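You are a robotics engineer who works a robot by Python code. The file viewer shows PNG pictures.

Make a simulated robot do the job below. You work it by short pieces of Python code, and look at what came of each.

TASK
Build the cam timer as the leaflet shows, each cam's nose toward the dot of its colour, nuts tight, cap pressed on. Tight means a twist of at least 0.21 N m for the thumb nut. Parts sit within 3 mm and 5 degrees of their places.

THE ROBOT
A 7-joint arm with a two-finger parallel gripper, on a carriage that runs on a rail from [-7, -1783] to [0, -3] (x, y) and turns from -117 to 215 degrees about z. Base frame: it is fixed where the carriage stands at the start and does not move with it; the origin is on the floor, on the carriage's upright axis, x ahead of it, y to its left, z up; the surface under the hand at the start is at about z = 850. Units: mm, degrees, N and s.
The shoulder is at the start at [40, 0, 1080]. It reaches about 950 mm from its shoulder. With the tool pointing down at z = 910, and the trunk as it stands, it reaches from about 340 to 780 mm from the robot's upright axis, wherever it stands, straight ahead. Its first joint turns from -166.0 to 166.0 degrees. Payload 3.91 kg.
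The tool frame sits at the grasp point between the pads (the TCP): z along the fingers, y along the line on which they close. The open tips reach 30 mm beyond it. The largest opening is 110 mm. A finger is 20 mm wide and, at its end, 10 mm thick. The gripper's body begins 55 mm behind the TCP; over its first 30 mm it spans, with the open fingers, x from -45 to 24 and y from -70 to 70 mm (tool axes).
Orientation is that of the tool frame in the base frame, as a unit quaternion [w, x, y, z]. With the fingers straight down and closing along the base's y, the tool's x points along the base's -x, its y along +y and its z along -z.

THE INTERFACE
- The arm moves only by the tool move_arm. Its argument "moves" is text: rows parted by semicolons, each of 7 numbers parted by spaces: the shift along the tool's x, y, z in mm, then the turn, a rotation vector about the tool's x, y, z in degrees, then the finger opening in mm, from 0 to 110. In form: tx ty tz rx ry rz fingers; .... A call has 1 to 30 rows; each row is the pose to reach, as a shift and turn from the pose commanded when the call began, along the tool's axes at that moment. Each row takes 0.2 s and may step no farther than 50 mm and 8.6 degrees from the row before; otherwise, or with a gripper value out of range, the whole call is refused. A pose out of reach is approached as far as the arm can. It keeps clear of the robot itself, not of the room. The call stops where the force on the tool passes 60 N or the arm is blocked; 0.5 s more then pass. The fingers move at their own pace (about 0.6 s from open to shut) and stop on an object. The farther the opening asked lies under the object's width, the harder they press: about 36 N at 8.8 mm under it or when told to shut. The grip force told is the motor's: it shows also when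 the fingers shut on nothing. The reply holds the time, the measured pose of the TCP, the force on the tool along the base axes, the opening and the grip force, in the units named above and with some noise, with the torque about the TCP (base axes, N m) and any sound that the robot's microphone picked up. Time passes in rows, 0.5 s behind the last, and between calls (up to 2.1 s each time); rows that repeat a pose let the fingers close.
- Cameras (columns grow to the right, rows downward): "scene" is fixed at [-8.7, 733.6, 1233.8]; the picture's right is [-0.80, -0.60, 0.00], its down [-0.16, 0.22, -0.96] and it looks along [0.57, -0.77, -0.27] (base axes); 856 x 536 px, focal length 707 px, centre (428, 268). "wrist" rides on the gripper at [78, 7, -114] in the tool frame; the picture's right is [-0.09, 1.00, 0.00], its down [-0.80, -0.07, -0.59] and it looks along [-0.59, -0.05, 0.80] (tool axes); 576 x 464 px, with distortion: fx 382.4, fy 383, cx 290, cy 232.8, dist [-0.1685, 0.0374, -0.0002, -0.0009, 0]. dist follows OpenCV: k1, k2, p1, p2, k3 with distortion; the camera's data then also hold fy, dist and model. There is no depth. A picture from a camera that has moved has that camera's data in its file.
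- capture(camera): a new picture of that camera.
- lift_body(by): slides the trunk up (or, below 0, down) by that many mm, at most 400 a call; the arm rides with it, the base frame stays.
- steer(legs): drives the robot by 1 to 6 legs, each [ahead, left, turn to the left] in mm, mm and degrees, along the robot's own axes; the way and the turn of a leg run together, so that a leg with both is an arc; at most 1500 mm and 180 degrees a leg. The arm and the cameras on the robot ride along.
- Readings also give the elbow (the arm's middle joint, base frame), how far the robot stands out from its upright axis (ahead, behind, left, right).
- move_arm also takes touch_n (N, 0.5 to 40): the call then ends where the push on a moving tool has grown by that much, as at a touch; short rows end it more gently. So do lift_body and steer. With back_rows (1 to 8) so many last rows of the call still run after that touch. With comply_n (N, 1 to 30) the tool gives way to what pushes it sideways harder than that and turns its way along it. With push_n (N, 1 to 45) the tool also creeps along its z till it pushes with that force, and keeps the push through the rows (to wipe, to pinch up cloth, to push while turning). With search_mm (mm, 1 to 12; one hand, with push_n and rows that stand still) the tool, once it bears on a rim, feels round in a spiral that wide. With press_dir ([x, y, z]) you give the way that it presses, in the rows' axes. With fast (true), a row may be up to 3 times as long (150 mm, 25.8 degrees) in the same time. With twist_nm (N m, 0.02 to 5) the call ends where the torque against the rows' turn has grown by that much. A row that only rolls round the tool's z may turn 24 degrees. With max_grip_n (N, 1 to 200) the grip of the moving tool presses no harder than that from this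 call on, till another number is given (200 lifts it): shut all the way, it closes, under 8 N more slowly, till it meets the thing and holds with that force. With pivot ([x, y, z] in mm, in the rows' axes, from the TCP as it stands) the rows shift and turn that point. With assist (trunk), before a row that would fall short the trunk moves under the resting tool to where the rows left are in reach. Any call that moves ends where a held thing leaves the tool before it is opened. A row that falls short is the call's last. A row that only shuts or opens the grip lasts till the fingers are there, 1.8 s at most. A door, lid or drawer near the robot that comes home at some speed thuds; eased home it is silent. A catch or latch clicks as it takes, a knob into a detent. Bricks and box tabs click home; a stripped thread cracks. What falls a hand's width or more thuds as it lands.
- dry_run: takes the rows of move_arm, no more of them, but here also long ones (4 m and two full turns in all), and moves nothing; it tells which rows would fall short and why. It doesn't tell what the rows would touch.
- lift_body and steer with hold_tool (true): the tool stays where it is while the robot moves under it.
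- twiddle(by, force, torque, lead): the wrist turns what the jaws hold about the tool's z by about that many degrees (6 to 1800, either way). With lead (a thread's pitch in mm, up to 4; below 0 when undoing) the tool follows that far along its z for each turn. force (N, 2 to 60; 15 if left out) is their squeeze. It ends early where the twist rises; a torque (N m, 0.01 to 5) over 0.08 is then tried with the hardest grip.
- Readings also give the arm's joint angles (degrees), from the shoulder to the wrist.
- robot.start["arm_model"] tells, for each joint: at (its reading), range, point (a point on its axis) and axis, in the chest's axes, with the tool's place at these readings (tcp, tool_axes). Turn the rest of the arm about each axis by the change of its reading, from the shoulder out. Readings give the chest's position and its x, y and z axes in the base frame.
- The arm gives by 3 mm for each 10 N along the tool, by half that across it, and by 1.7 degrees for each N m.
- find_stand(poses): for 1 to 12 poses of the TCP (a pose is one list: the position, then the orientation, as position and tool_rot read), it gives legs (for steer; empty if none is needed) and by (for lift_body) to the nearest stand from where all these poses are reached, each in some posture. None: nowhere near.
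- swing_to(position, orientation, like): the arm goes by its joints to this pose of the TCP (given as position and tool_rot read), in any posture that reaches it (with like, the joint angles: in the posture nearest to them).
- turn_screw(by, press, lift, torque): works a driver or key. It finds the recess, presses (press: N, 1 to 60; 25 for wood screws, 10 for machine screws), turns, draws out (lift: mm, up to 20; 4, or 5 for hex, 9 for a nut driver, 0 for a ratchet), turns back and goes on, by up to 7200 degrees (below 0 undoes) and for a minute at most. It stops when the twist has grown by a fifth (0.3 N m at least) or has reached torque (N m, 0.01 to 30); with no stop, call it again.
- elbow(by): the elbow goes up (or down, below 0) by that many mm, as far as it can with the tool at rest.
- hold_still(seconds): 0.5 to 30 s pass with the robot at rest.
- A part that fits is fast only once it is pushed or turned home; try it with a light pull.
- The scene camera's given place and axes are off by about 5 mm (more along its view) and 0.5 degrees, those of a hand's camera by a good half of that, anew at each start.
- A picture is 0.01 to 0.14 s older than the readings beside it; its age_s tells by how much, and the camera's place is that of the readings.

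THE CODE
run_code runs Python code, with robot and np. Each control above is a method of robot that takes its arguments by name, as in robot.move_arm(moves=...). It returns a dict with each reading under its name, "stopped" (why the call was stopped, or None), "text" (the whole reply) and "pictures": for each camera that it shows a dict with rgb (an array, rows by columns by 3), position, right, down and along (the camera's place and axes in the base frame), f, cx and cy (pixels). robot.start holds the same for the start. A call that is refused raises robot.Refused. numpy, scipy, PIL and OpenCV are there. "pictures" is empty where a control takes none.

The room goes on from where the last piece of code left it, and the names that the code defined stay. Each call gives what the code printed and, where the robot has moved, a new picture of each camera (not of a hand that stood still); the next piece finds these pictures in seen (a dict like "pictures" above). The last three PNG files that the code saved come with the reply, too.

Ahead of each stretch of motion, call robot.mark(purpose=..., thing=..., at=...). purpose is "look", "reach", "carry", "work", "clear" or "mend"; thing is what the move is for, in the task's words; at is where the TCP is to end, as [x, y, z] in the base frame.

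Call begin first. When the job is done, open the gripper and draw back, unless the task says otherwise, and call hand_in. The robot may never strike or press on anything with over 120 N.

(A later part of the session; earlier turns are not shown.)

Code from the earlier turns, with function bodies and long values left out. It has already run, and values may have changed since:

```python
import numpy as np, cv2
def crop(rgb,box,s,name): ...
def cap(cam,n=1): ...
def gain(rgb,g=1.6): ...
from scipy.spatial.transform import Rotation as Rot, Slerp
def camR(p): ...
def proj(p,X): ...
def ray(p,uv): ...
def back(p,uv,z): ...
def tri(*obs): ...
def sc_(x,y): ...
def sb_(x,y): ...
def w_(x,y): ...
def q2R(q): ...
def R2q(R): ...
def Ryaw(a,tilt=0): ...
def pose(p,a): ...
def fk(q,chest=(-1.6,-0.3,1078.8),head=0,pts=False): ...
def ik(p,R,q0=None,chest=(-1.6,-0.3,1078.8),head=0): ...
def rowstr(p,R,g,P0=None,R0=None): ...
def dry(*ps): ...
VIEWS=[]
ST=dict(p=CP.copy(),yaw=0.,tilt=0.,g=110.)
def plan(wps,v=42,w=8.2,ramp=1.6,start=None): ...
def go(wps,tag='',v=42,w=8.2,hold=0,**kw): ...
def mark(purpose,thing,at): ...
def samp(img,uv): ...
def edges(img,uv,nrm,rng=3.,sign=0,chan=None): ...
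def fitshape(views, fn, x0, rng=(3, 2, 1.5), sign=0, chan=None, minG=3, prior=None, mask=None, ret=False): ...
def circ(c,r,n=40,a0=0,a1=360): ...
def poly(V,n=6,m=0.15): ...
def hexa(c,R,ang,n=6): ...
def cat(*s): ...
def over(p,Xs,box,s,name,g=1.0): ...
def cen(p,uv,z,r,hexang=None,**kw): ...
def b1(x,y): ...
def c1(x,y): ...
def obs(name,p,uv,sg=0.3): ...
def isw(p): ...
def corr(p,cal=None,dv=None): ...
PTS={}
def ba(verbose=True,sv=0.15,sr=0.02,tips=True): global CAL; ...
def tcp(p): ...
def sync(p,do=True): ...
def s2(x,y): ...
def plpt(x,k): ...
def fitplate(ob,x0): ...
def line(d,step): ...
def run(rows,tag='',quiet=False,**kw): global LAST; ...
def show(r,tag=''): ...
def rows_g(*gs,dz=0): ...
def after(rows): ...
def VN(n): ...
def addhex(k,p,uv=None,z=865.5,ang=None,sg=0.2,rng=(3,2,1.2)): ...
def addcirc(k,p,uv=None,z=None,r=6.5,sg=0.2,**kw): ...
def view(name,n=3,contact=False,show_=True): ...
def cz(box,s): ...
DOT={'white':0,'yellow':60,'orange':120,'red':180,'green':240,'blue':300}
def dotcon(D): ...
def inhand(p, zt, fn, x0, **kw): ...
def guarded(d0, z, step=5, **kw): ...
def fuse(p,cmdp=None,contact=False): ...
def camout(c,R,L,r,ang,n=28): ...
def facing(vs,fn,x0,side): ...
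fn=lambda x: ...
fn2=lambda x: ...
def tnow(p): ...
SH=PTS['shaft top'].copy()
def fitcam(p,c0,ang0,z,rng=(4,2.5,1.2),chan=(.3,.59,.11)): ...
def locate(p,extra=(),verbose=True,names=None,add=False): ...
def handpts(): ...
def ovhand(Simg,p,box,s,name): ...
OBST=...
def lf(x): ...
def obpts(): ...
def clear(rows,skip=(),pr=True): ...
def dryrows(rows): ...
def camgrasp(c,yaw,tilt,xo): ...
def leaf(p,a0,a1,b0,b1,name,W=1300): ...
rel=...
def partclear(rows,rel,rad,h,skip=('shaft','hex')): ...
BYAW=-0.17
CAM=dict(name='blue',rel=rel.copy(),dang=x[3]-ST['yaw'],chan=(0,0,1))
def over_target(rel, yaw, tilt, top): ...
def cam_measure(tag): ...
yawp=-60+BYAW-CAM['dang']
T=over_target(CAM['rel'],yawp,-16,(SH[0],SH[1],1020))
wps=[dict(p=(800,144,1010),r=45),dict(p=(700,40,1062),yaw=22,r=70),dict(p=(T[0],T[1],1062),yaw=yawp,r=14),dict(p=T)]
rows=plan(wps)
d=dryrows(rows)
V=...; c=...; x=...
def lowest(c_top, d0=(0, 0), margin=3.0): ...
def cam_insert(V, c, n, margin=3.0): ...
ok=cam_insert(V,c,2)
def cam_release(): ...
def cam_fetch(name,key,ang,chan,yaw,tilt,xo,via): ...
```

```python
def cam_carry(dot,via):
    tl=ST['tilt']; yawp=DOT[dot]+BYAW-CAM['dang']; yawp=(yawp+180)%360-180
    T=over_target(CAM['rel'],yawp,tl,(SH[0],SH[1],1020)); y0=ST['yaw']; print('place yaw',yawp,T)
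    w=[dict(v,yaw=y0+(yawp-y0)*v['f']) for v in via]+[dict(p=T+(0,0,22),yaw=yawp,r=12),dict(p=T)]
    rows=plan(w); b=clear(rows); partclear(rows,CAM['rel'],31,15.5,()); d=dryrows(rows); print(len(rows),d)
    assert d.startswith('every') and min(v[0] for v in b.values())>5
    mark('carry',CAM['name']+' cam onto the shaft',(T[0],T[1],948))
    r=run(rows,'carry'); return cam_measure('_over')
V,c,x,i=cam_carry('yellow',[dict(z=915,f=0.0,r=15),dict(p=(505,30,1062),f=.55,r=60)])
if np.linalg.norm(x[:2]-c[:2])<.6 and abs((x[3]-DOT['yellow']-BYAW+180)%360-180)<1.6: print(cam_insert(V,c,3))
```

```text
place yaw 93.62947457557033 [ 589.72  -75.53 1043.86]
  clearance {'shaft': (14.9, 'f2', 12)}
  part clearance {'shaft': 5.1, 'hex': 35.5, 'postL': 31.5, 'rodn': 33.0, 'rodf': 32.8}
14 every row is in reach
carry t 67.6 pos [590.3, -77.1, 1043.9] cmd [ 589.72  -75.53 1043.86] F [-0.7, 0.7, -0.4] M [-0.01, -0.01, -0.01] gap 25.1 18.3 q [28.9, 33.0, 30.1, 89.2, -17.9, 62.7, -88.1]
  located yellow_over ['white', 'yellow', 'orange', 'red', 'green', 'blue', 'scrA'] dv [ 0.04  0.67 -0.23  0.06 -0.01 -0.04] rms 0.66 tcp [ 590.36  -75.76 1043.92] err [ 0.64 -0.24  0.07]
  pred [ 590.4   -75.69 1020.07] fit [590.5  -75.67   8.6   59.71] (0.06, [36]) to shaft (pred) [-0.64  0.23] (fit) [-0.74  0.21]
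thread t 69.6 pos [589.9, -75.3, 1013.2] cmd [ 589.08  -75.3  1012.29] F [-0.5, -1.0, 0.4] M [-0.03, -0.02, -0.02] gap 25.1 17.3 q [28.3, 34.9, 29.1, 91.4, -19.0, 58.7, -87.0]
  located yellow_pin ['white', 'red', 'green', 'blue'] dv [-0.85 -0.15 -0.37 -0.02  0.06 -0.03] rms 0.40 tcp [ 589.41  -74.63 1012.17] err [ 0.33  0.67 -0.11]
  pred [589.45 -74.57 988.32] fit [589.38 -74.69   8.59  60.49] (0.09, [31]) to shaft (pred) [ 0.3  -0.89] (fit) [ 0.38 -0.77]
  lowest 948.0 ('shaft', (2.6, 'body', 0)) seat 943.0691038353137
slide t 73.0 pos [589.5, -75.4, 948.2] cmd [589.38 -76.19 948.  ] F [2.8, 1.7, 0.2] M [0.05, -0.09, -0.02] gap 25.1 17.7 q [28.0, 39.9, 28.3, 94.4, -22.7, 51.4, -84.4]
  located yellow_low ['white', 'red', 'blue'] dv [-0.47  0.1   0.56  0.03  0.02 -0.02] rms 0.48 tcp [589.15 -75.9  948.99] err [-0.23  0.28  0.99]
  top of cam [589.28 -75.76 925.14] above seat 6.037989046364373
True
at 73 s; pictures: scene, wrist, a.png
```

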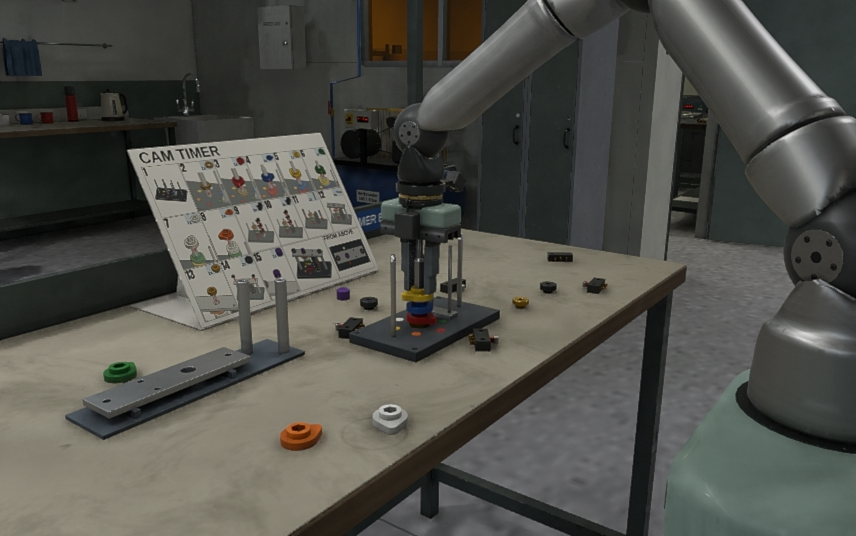

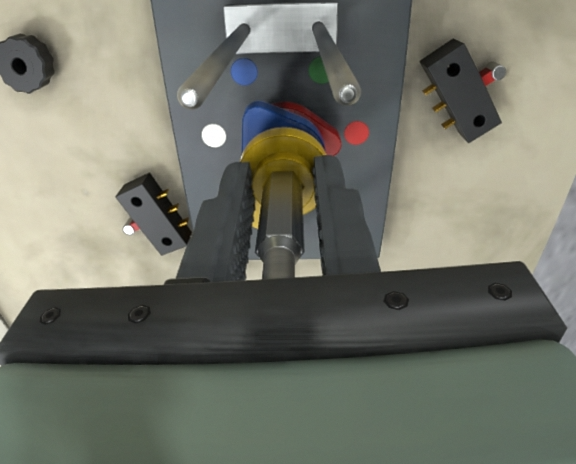

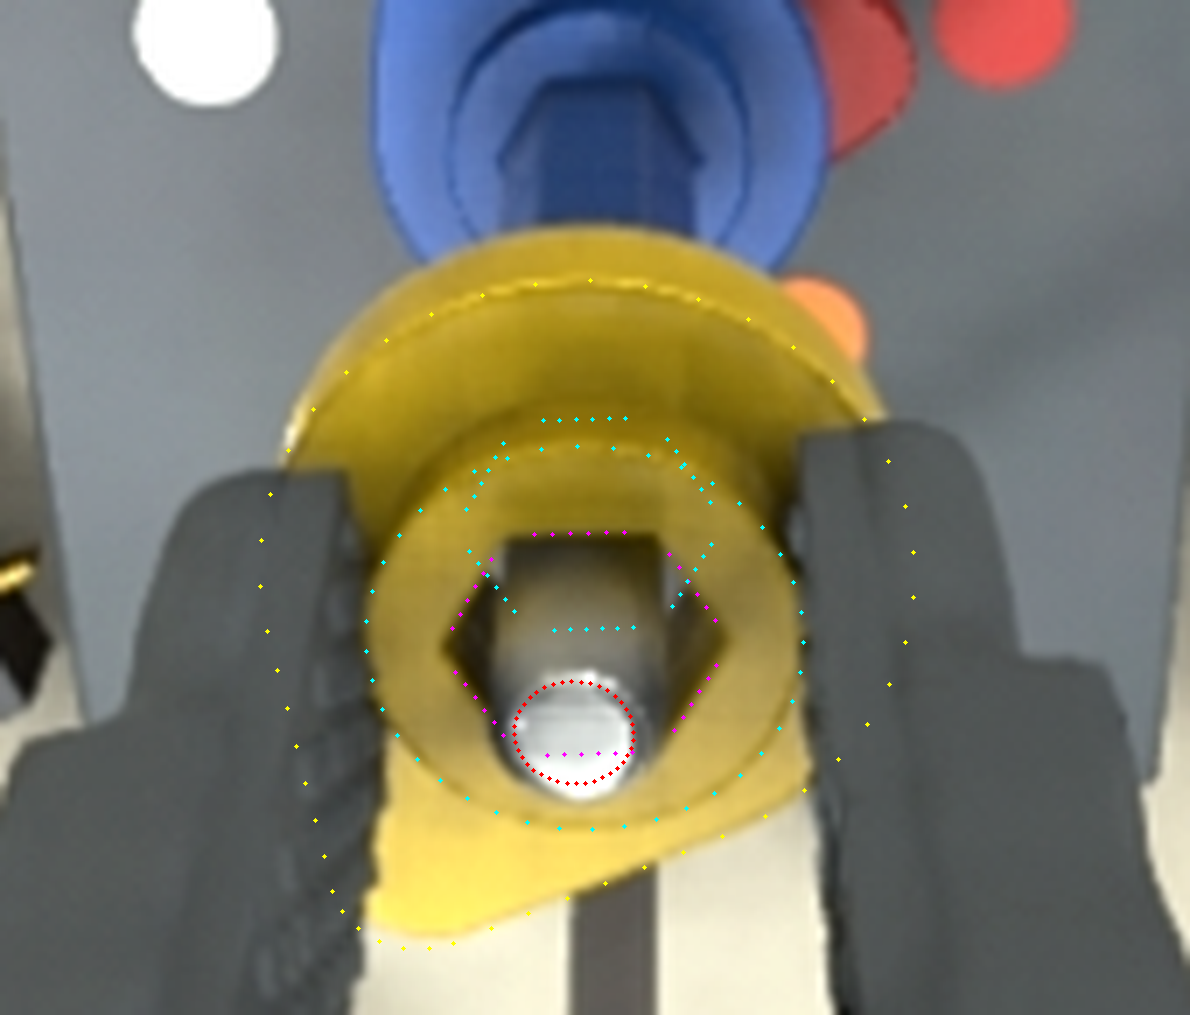

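```python
g=camgrasp(PTS['gcam'],17,-23,5); print(g,ik(g,Ryaw(17,-23),[-19,70,0,40,0,60,0]))
cam_release()
cam_fetch('green','gcam',-60.5,(0,1,0),17,-23,5,[dict(z=1066,r=22),dict(p=(745,215,1035),yaw=30,tilt=-20,r=70)])
```

```text
[801.11 279.55 891.42] (array([-20.61,  74.44,  -0.47,  31.79,  -1.22,  50.82,   4.16]), np.float64(2.2556380045532813e-05))
  clearance {'shaft': (13.7, 'f2', 1), 'hex': (10.4, 'f2', 1), 'postL': (31.0, 'body', 0), 'rodn': (39.3, 'f1b', 0)}
16 every row is in reach
to green t 77.7 pos [801.3, 277.8, 920.0] cmd [801.11 279.55 921.42] F [-0.4, 0.1, -0.4] M [-0.01, -0.02, 0.01] gap 37.9 0.1 q [-18.0, 71.7, 8.8, 33.4, -11.5, 52.3, 7.2]
  view green_pre tcp [801.48 278.03 920.24] cam-cmd [ 0.7  -1.97 -1.47] read-cmd [ 0.19 -1.75 -1.42] rot [-0.06 -0.09  0.11]
  fit [809.36 279.83   8.54 -60.13] (0.08, [36])
down t 78.9 pos [802.0, 278.8, 893.6] cmd [802.19 279.26 892.6 ] F [-0.4, -0.4, 0.6] M [0.0, 0.0, -0.03] gap 37.9 0.1 q [-18.0, 74.1, 8.6, 32.9, -11.5, 50.4, 7.1]
  view green_at tcp [802.   278.8  892.92] cam-cmd [-0.26 -0.68 -0.22] read-cmd [-0.19 -0.46  1.  ] rot [ 0.06 -0.13  0.19]
   [808.3  280.74   8.5  -60.14] (0.12, [36]) in tool [ 4.44 -0.01 27.16]
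grip t 79.8 pos [802.1, 278.8, 893.4] cmd [802.19 279.26 892.6 ] F [0.0, -0.1, 0.0] M [0.01, 0.0, 0.0] gap 24.8 17.4 q [-18.0, 74.0, 8.6, 33.0, -11.5, 50.4, 7.1]
   | mean force: [0.09, -0.1, 0.15]
  view green_grip tcp [802.08 278.8  892.79] cam-cmd [-0.18 -0.68 -0.35] read-cmd [-0.09 -0.46  0.8 ] rot [ 0.05 -0.12  0.19]
   [808.41 280.77   8.53 -59.11] (0.19, [36]) in tool [ 4.34  0.   27.06]
at 80 s; pictures: scene, wrist, c.png, b.png
```

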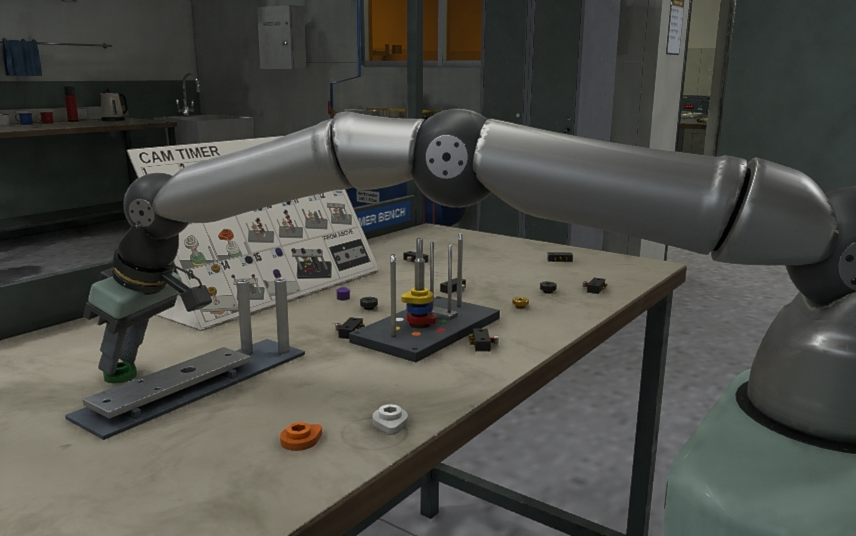

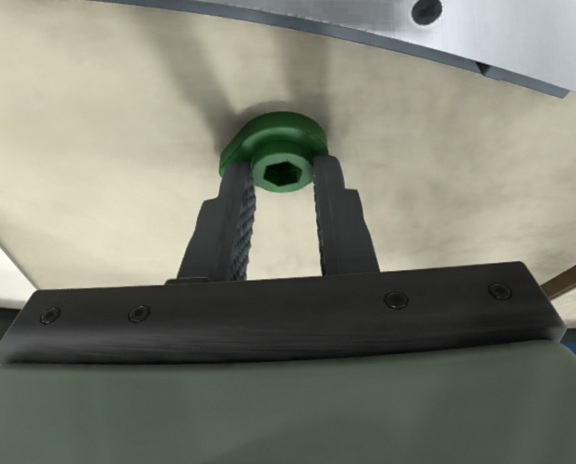

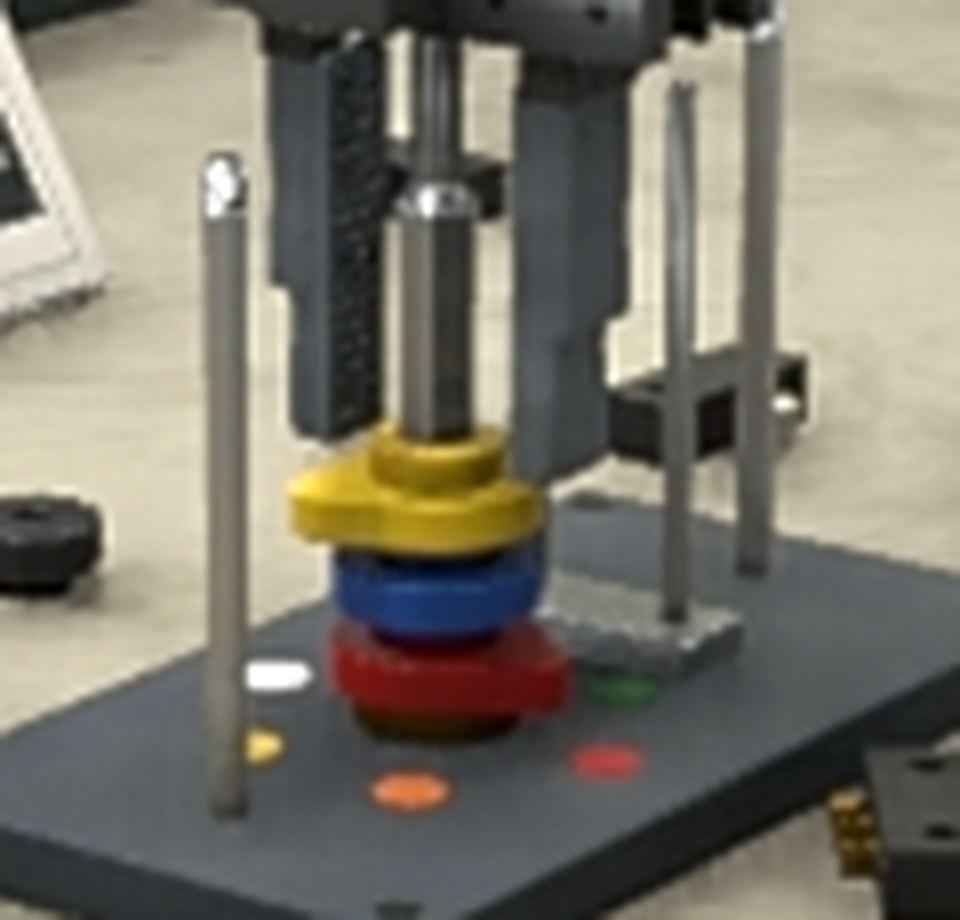

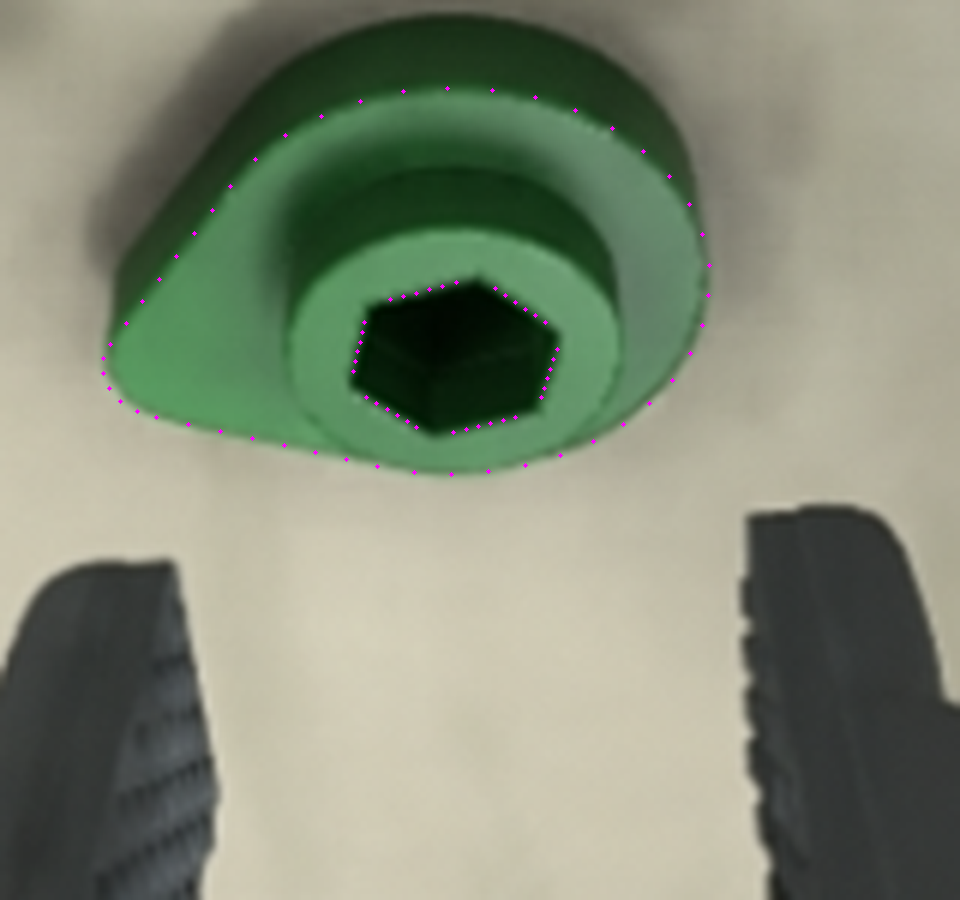

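```python
CAM['dang']=-59.9-ST['yaw']
V,c,x,i=cam_carry('green',[dict(p=(799,278,935),f=0.0,r=20),dict(p=(715,190,1060),f=.4,r=90)])
if np.linalg.norm(x[:2]-c[:2])<.6 and abs((x[3]-DOT['green']-BYAW+180)%360-180)<1.6: print(cam_insert(V,c,4))
```

```text
place yaw -43.26999999999998 [ 584.96  -70.96 1046.6 ]
  clearance {'shaft': (16.3, 'f1', 12)}
  part clearance {'shaft': 5.1, 'hex': 35.5, 'postL': 31.5, 'rodn': 33.0, 'rodf': 32.8, 'sp2': 36.7}
14 every row is in reach
carry t 83.0 pos [586.8, -71.7, 1046.7] cmd [ 584.96  -70.96 1046.6 ] F [0.2, 0.5, 1.0] M [0.01, -0.02, 0.0] gap 24.8 16.9 q [-11.5, 22.5, -16.6, 104.6, -14.3, 36.9, 50.7]
  located green_over ['green', 'scrC', 'scrD'] dv [-0.02  0.33  0.22  0.01 -0.   -0.03] rms 0.47 tcp [ 586.14  -71.56 1046.97] err [ 1.18 -0.6   0.37]
  pred [ 590.88  -76.11 1020.37] fit [ 590.7   -76.17    8.37 -121.11] (0.17, [36]) to shaft (pred) [-1.12  0.65] (fit) [-0.94  0.7 ]
thread t 85.0 pos [583.5, -71.0, 1015.2] cmd [ 583.85  -70.31 1014.73] F [-0.4, -0.3, -0.1] M [-0.02, -0.05, -0.01] gap 24.8 16.9 q [-11.9, 25.0, -17.0, 106.8, -14.7, 32.5, 52.2]
  located green_pin ['green', 'scrC'] dv [ 0.52  0.52  0.18  0.02 -0.04 -0.  ] rms 0.48 tcp [ 584.26  -70.22 1015.24] err [0.41 0.08 0.51]
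  pred [588.98 -74.82 988.64] fit [ 588.93  -74.84    8.49 -121.33] (0.1, [32]) to shaft (pred) [ 0.77 -0.64] (fit) [ 0.83 -0.62]
  lowest 947.0 ('postL', (2.4, 'body', 0)) seat 960.688071209249
slide t 88.3 pos [584.8, -71.4, 963.3] cmd [584.62 -70.95 964.28] F [0.2, 0.6, 0.9] M [0.01, -0.02, 0.01] gap 24.8 17.3 q [-12.2, 30.0, -17.6, 108.8, -14.8, 25.8, 54.0]
   | stopped in row 13: the force on the tool changed by as much as was asked; the commanded pose now lies on the row's line, as far along as the tool got
  located green_low ['yellow', 'red', 'green', 'scrB', 'scrC'] dv [ 0.18  0.76  0.9   0.05 -0.05 -0.01] rms 0.68 tcp [584.95 -70.96 964.71] err [ 0.33 -0.01  0.43]
  top of cam [589.63 -75.57 938.1 ] above seat 3.5031559991052745
False
at 88 s; pictures: scene, wrist, a.png
```

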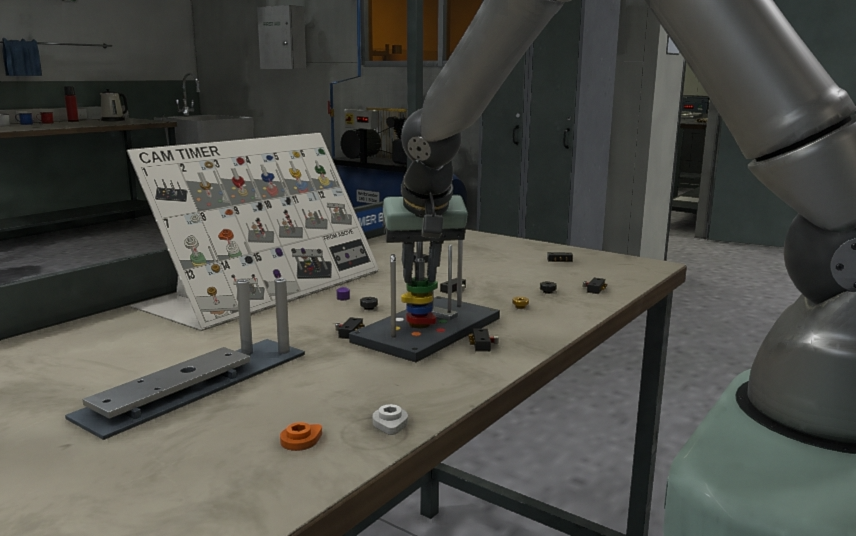

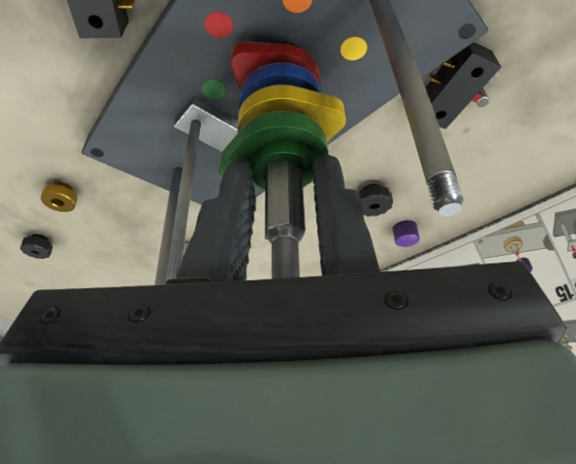

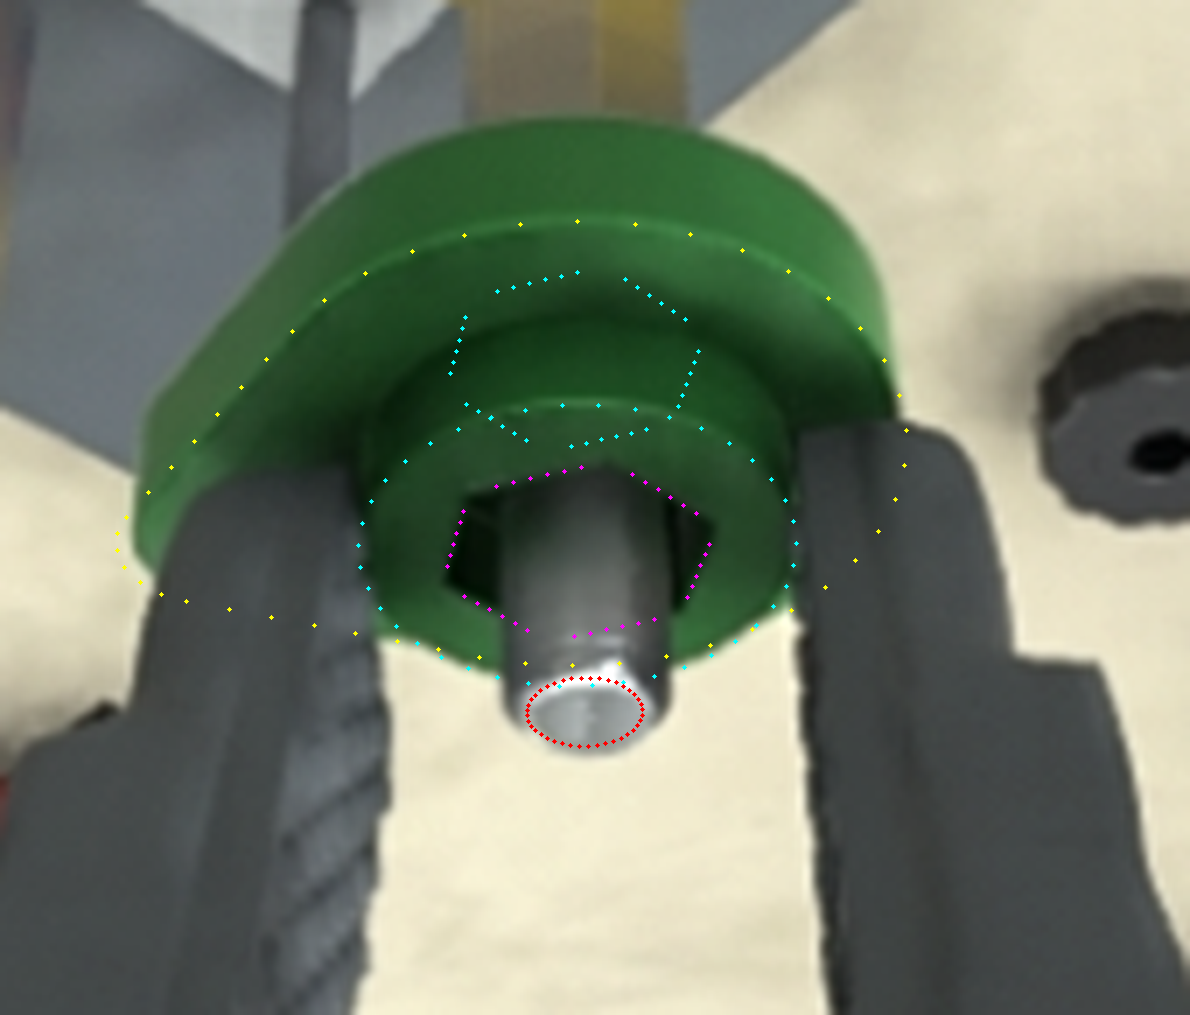

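```python
cam_release()
GR=VIEWS[-1]; locate(GR)
def discz(p,ang,z0,chan,rng=(2.5,1.5,1)):
    pc=corr(p); fn=lambda x:camout((SH[0]+x[1],SH[1]+x[2],x[0]),20,23.6,5.5,x[3]); X,N=fn([z0,0,0,ang])
    return fitshape([pc],fn,[z0,0,0,ang],rng=rng,chan=chan,minG=1,prior=[0,6,6,0],mask=lambda j,X_,uv:((pc['position']-X)*N).sum(1)>0)
print('red top',end=' '); v=VN('red_rel'); locate(v,verbose=False); print(discz(v,180,881.5,(1,0,0)))
print('blue',discz(VN('yellow_pin'),300,897.5,(0,0,1)))
print('yellow',discz(VN('green_pin'),60,913.5,(.5,.5,0)))
print('green',discz(GR,240,929.5,(0,1,0)))
L=[]
for n,(a,col) in enumerate(((180,(255,128,128)),(300,(128,128,255)),(60,(0,0,0)),(240,(255,0,255)))):
    z=873+16*n; L+=[(camout((SH[0],SH[1],z),20,23.6,5.5,a)[0],col),(camout((SH[0],SH[1],z+9),20,23.6,5.5,a)[0],col)]
over(corr(GR),L,(210,20,370,200),7,'a.png',1.3)
```

```text
located green_rel ['yellow', 'red', 'green', 'scrB', 'scrC'] dv [ 0.22  0.57  0.74  0.03 -0.04  0.  ] rms 0.70 tcp [584.86 -71.1  964.54] err [ 0.24 -0.15  0.26]
red top (array([881.21,  -0.  ,  -0.81, 179.35]), (0.14, [24]))
blue (array([896.42,   0.02,   0.94, 298.24]), (0.11, [20]))
yellow (array([913.6 ,   0.01,   0.01,  61.05]), (0.12, [22]))
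green (array([930.15,  -0.01,  -0.01, 239.77]), (0.08, [15]))
at 89 s; pictures: scene, wrist, c.png, a.png
```

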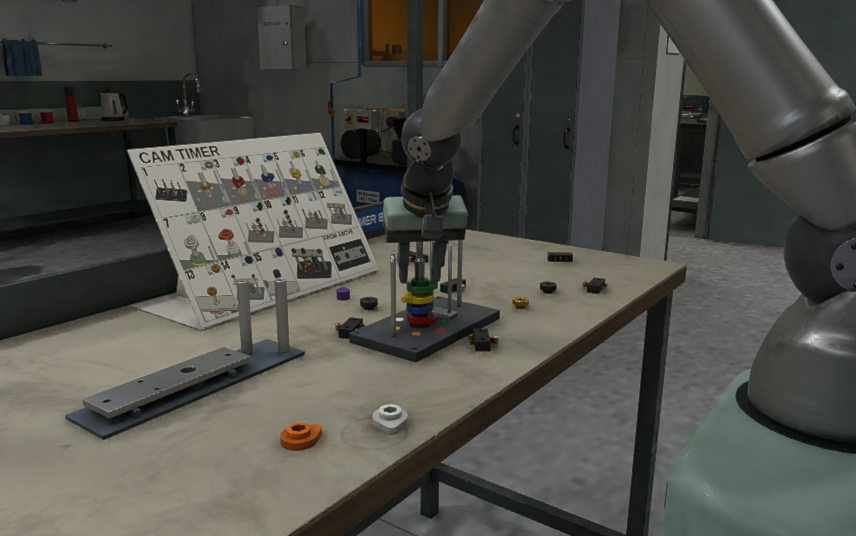

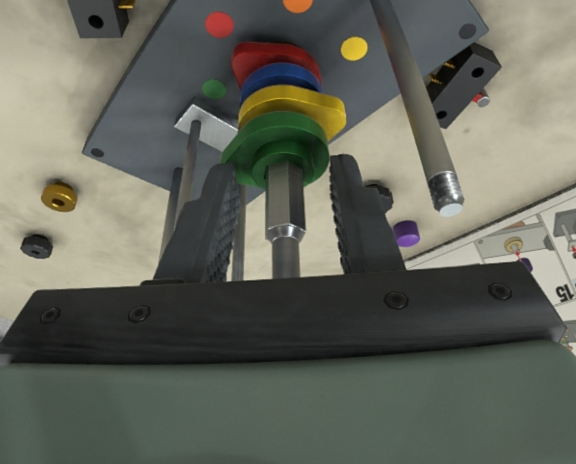

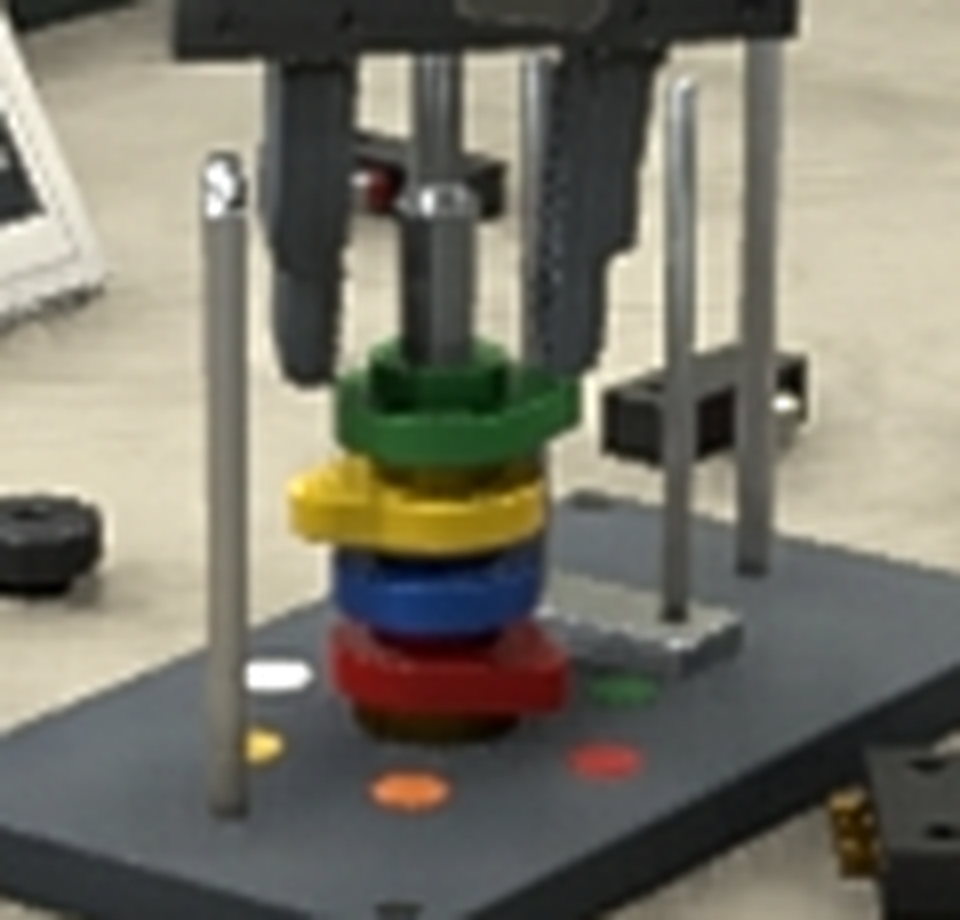

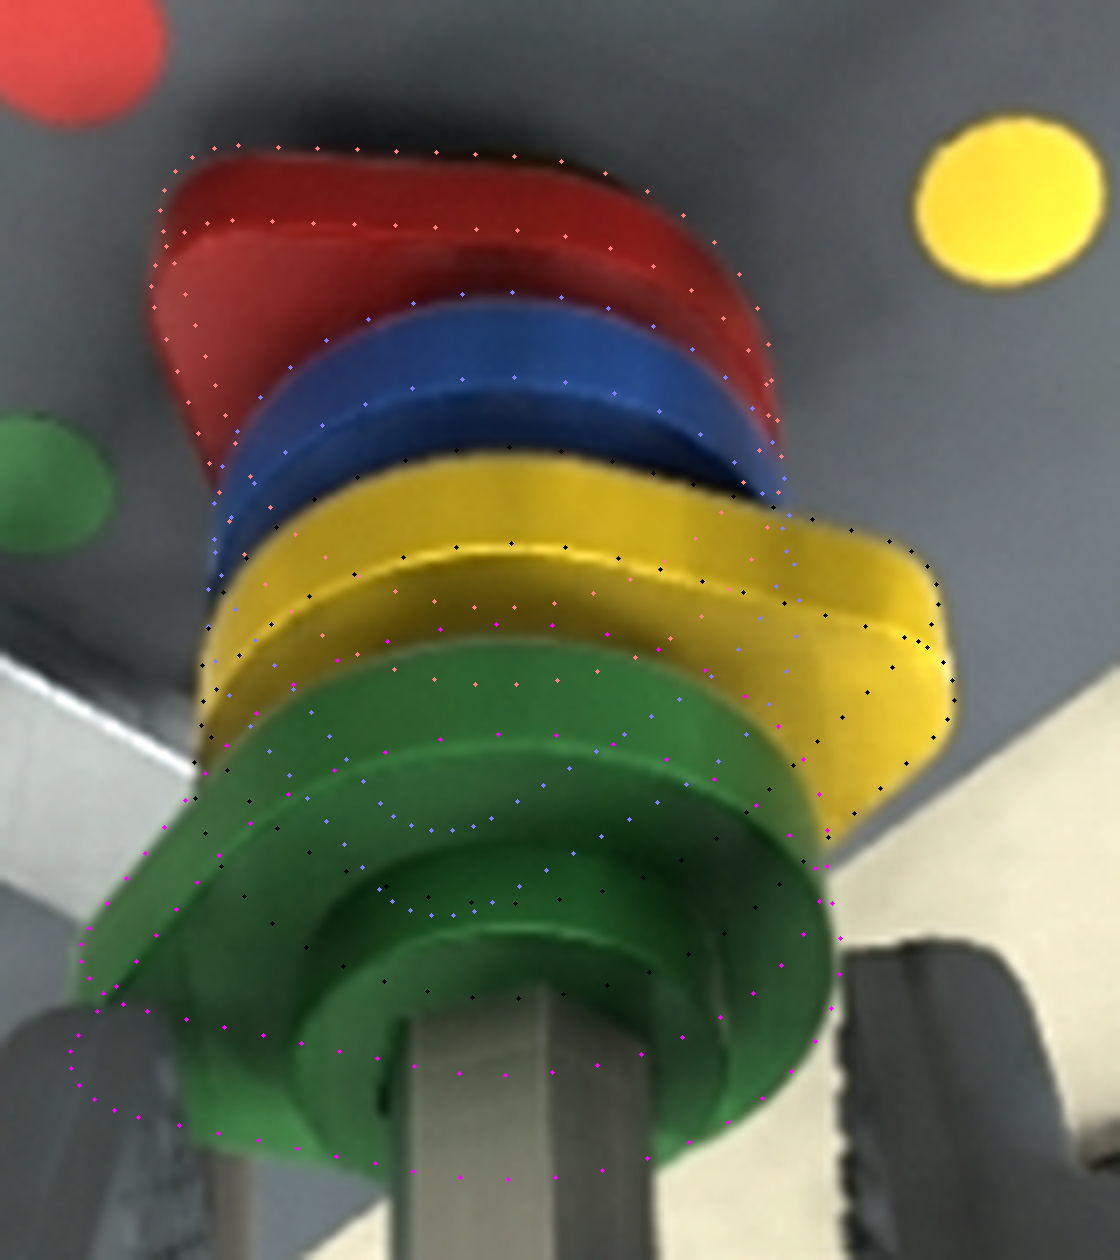

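```python
def seat(n): return 873.7+16*n
def cam_insert(V,c,n,margin=3.):
    d=SH[:2]-c[:2]
    r=run(guarded(d,ST['p'][2]+(989-c[2]),step=4.5),'thread',touch_n=5)
    if r['stopped']: return False
    V,c,x,i=cam_measure('_pin'); d=SH[:2]-c[:2]
    z=ST['p'][2]+(seat(n)+0.3-c[2]); z1=ST['p'][2]-12
    a=guarded(d,z1,step=3); b=guarded(d,z+3,step=4.5); b=b[b[:,2]<z1-2]; e=guarded(d,z)[-1:]
    r=run(np.vstack([a,b,e]),'slide',touch_n=6)
    V=view(CAM['name']+'_low',contact=bool(r['stopped']),show_=False); locate(V); c=tnow(V)+V['R']@CAM['rel']; print('  top of cam',c,'above seat',c[2]-seat(n))
    return c[2]-seat(n)<2
cam_fetch('white','wcam',132.87,(.33,.33,.33),45,0,0,[dict(z=1068,r=22),dict(p=(490,110,1035),yaw=15,tilt=-6,r=60)])
```

```text
clearance {'shaft': (13.9, 'f1', 1), 'hex': (10.6, 'f1', 0), 'postL': (16.4, 'f1b', 0), 'rodn': (22.5, 'f2', 0), 'rodf': (33.7, 'f2', 0)}
16 every row is in reach
to white t 92.8 pos [448.5, 167.7, 922.0] cmd [449.71 167.86 919.9 ] F [0.0, -0.2, 0.3] M [0.0, -0.02, 0.01] gap 38.3 0.1 q [-12.7, 27.6, 11.4, 118.2, -9.1, 35.1, -14.5]
  view white_pre tcp [449.45 167.71 921.45] cam-cmd [ 0.58 -0.2   1.69] read-cmd [-1.21 -0.16  2.1 ] rot [-0.06  0.15 -0.1 ]
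  fit [450.34 167.86   8.48 133.06] (0.04, [36])
down t 93.8 pos [450.7, 166.0, 889.9] cmd [450.6  168.   888.35] F [-0.2, -0.5, 0.2] M [0.0, -0.01, -0.02] gap 38.4 0.1 q [-13.6, 31.7, 10.2, 118.3, -10.4, 31.0, -13.6]
  view white_at tcp [451.13 166.59 889.08] cam-cmd [ 1.19 -1.46  0.23] read-cmd [ 0.1  -2.    1.55] rot [ 0.02  0.23 -0.16]
   [449.88 166.9    8.51 133.32] (0.07, [36]) in tool [ 0.61  1.03 22.88]
grip t 95.0 pos [450.8, 166.1, 890.0] cmd [450.6  168.   888.35] F [0.3, -0.5, 3.7] M [0.03, 0.0, 0.0] gap 25.1 17.0 q [-13.7, 31.7, 10.2, 118.4, -10.4, 30.8, -13.5]
   | mean force: [-0.2, 0.0, 2.03]
  view white_grip tcp [451.47 167.02 889.73] cam-cmd [ 1.94 -0.51  1.73] read-cmd [ 0.2  -1.9   1.65] rot [-0.02 -0.   -0.04]
   [451.56 166.91   8.59 133.66] (0.1, [36]) in tool [ 0.01 -0.13 23.53]
at 95 s; pictures: scene, wrist, b.png
```

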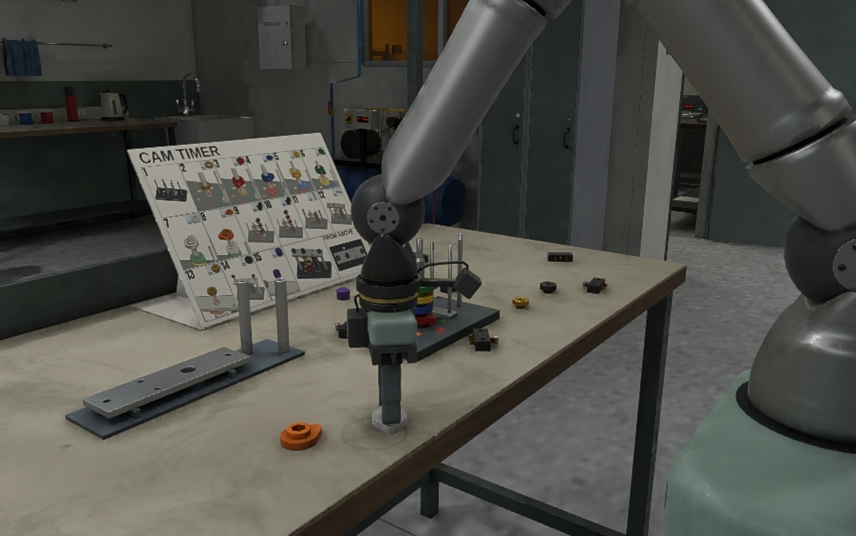

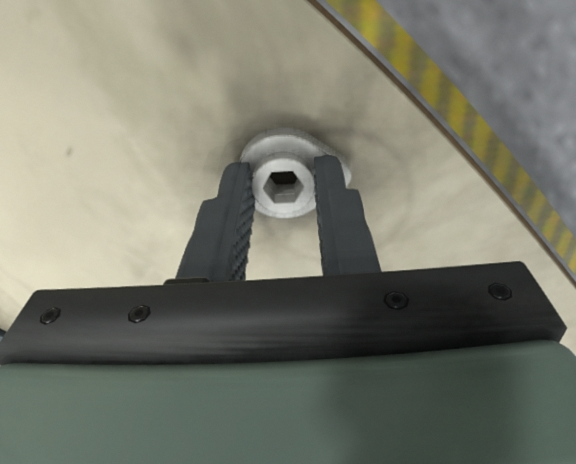

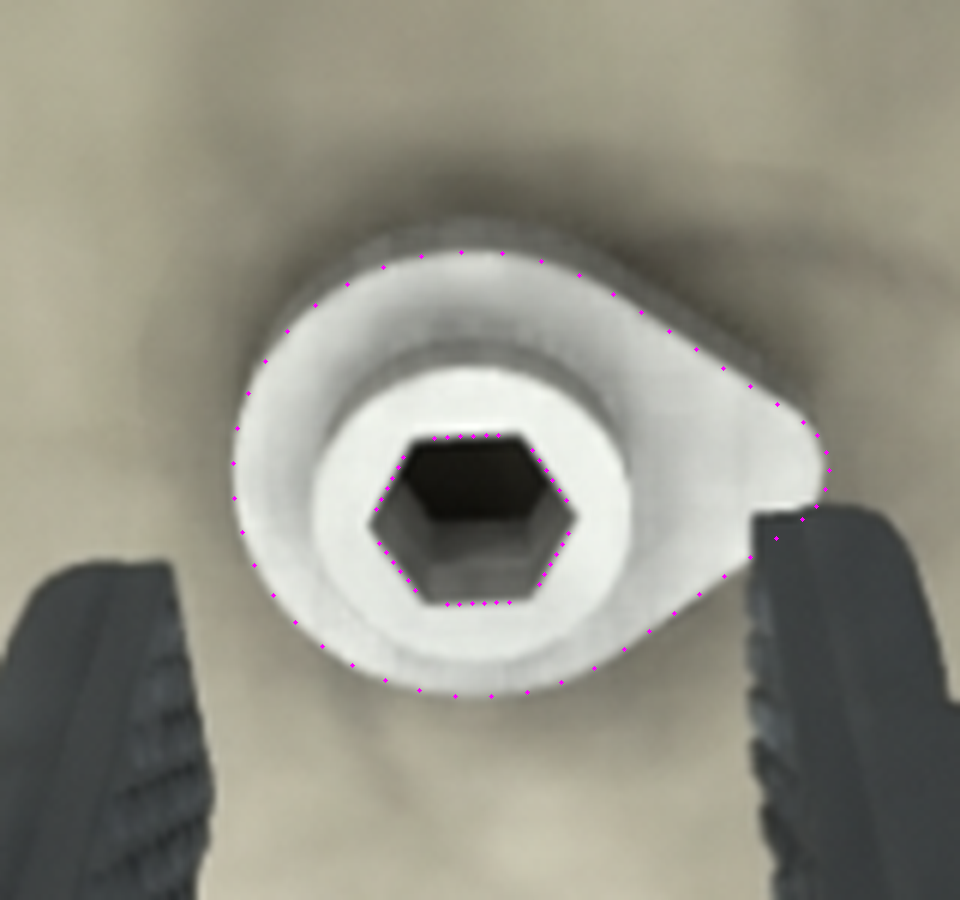

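```python
WROLL=[13.5]
def runplan(w,tag,**kw):
    rows=plan(w,w=WROLL[0]) if abs(ST['tilt'])<1e-6 and all(abs(v.get('tilt',0))<1e-6 for v in w) else plan(w)
    try: return run(rows,tag,**kw)
    except robot.Refused as e:
        print('refused',e); WROLL[0]=8.2; return run(plan(w),tag,**kw)
def cam_carry(dot,via):
    tl=ST['tilt']; yawp=DOT[dot]+BYAW-CAM['dang']; yawp=(yawp+180)%360-180
    T=over_target(CAM['rel'],yawp,tl,(SH[0],SH[1],1020.5)); y0=ST['yaw']; print('place yaw',yawp,T)
    w=[dict(v,yaw=y0+(yawp-y0)*v['f']) for v in via]+[dict(p=T+(0,0,24),yaw=yawp,r=12),dict(p=T)]
    rows=plan(w); b=clear(rows); partclear(rows,CAM['rel'],31,16,()); d=dryrows(rows); print(len(rows),d)
    assert d.startswith('every') and min(v[0] for v in b.values())>5
    mark('carry',CAM['name']+' cam onto the shaft',(T[0],T[1],T[2]-1020.5+seat(5 if dot=='white' else 6)))
    r=runplan(w,'carry'); return cam_measure('_over')
V,c,x,i=cam_carry('white',[dict(z=915,f=0.0,r=15),dict(p=(490,100,1064),f=.5,r=70)])
if np.linalg.norm(x[:2]-c[:2])<.7 and abs((x[3]-DOT['white']-BYAW+180)%360-180)<1.6: print(cam_insert(V,c,5))
```

```text
place yaw -88.83228473820274 [ 589.89  -75.47 1044.03]
  clearance {'shaft': (15.0, 'f2', 17)}
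  part clearance {'shaft': 5.1, 'hex': 35.5, 'postL': 31.5, 'rodn': 33.0, 'rodf': 32.8}
19 every row is in reach
refused row 3 steps farther than a row can; nothing moved
carry t 99.2 pos [588.7, -77.4, 1043.3] cmd [ 589.89  -75.47 1044.03] F [0.4, 1.3, -1.1] M [-0.01, 0.0, -0.03] gap 25.2 16.5 q [-5.2, 30.9, -18.7, 89.5, 11.1, 61.3, 72.4]
  located white_over ['white', 'yellow', 'orange', 'red'] dv [-0.01 -0.18  0.02 -0.02 -0.    0.  ] rms 0.26 tcp [ 589.43  -77.44 1043.33] err [-0.46 -1.97 -0.71]
  pred [ 589.37  -77.36 1019.79] fit [589.44 -77.23   8.54  -0.66] (0.06, [36]) to shaft (pred) [0.39 1.89] (fit) [0.32 1.77]
thread t 101.1 pos [590.4, -76.0, 1013.1] cmd [ 590.28  -73.58 1013.24] F [0.2, -0.5, -0.7] M [0.0, 0.0, 0.01] gap 25.2 16.8 q [-5.1, 32.9, -18.1, 91.3, 11.9, 57.5, 71.9]
  located white_pin ['white', 'yellow', 'orange', 'red'] dv [ 0.02  0.01  0.08 -0.    0.    0.03] rms 0.31 tcp [ 590.4   -75.16 1012.97] err [ 0.12 -1.59 -0.27]
  pred [590.32 -75.08 989.44] fit [590.43 -74.97   8.52   0.12] (0.07, [32]) to shaft (pred) [-0.57 -0.38] (fit) [-0.67 -0.49]
slide t 103.4 pos [589.7, -75.3, 977.1] cmd [589.71 -73.96 977.8 ] F [0.0, 0.5, -0.6] M [-0.03, 0.01, 0.01] gap 25.2 16.6 q [-4.6, 35.5, -17.5, 93.1, 12.9, 53.2, 71.1]
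  located white_low ['white', 'yellow', 'orange', 'red'] dv [ 0.3  -0.48  0.27 -0.04 -0.03  0.01] rms 0.26 tcp [590.03 -75.44 977.49] err [ 0.32 -1.48 -0.31]
  top of cam [589.91 -75.34 953.96] above seat 0.2591594228415488
True
at 103 s; pictures: scene, wrist, a.png
```

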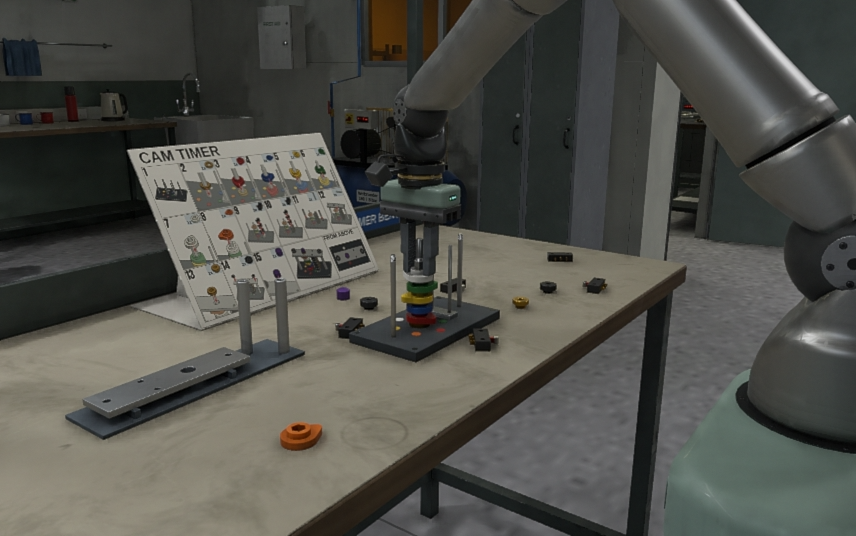

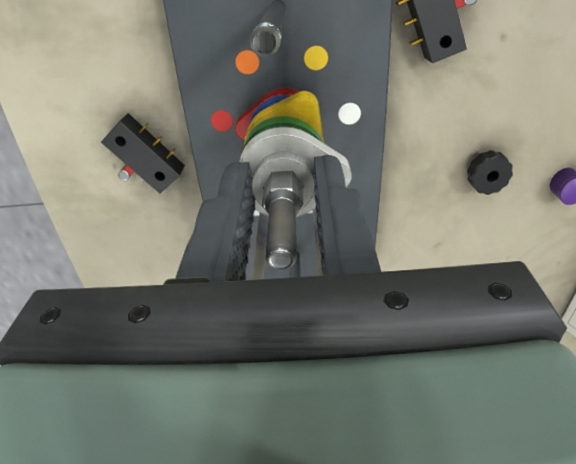

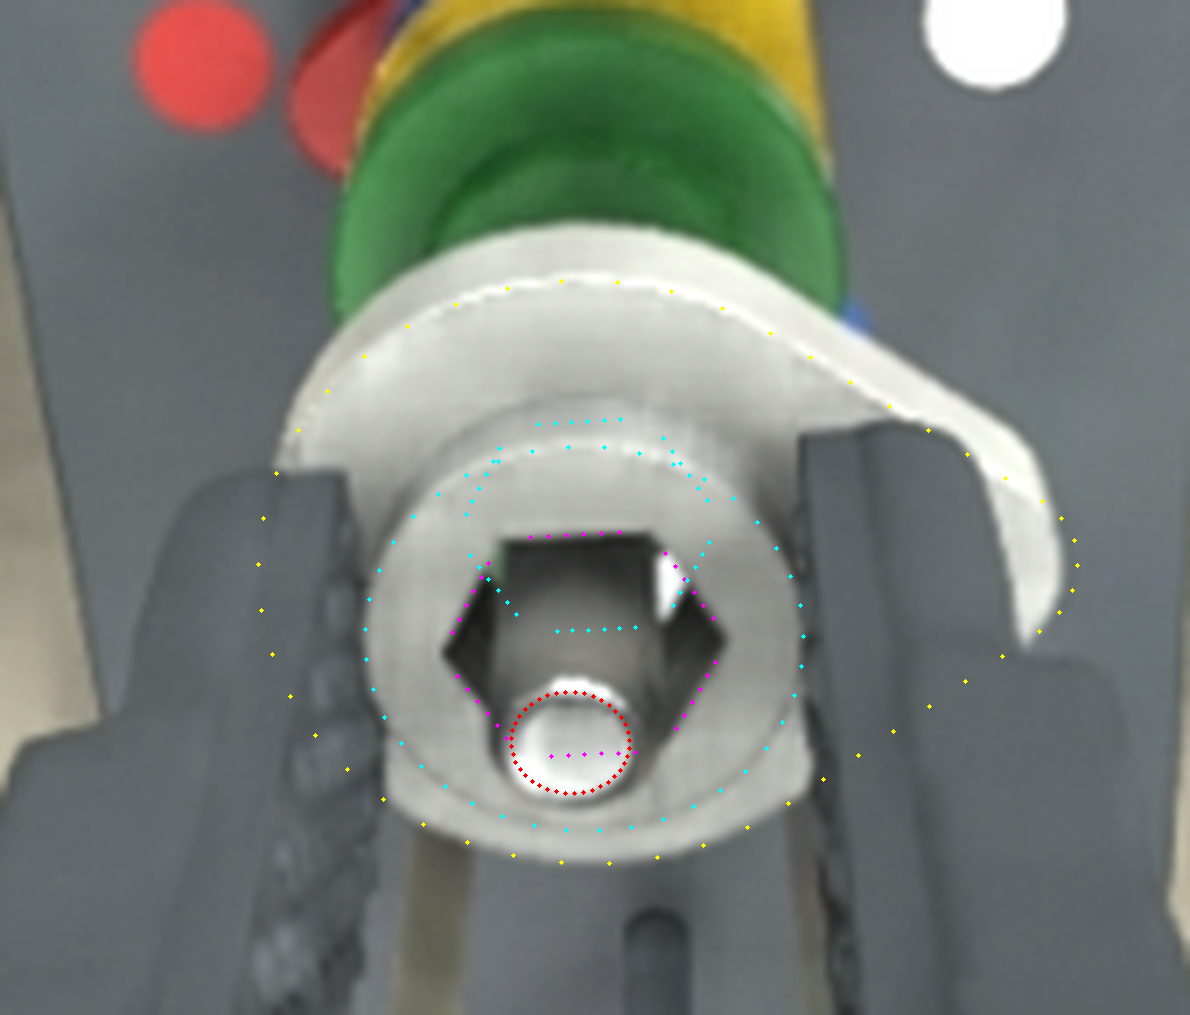

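```python
def camgrasp(c,yaw,tilt,xo):
    R=Ryaw(yaw,tilt); zc=859.2+1.2+(10-xo)*abs(np.sin(np.radians(tilt)))
    return np.array([c[0],c[1],zc])-R@np.array([xo,0,30])
cam_release()
cam_fetch('orange','ocam',-100,(1,0,0),5,0,0,[dict(z=1066,r=22),dict(p=(520,190,1030),yaw=-10,r=70)])
```

```text
clearance {'shaft': (14.1, 'f1', 1), 'hex': (10.8, 'f1', 0), 'postL': (38.7, 'f1', 4)}
17 every row is in reach
to orange t 108.3 pos [501.5, 257.7, 920.4] cmd [501.66 259.74 920.4 ] F [-0.4, -0.4, 0.0] M [0.0, 0.0, 0.03] gap 38.1 0.1 q [-25.1, 36.5, 5.4, 100.9, -4.5, 42.6, 27.6]
  view orange_pre tcp [502.03 258.86 919.57] cam-cmd [ 1.08 -0.12 -2.02] read-cmd [-0.16 -2.04 -0.  ] rot [ 0.24 -0.2   0.14]
  fit [501.85 260.62   8.47 -99.56] (0.05, [36])
down t 109.4 pos [500.9, 260.1, 892.5] cmd [501.48 261.5  891.23] F [0.3, -0.5, 0.2] M [-0.01, 0.03, -0.01] gap 38.1 0.0 q [-25.6, 39.6, 5.0, 101.0, -4.8, 39.4, 28.2]
  view orange_at tcp [501.83 260.66 891.98] cam-cmd [ 1.44 -0.66  0.56] read-cmd [-0.58 -1.4   1.27] rot [ 0.31 -0.14  0.11]
   [502.75 259.35   8.59 -99.91] (0.07, [36]) in tool [-0.73 -1.52 25.77]
grip t 110.4 pos [501.4, 261.5, 891.0] cmd [501.48 261.5  891.23] F [-0.4, 0.6, 1.0] M [-0.01, 0.0, 0.01] gap 24.3 16.5 q [-25.6, 39.5, 5.0, 101.0, -4.8, 39.5, 28.2]
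   | mean force: [0.06, 0.27, 0.05]
  view orange_grip tcp [501.61 260.83 891.37] cam-cmd [ 0.4  -1.63  0.57] read-cmd [-0.08  0.   -0.23] rot [ 0.17 -0.07  0.05]
   [ 501.67  260.83    8.55 -100.09] (0.09, [36]) in tool [-0.03 -0.07 25.17]
at 110 s; pictures: scene, wrist, c.png, b.png
```

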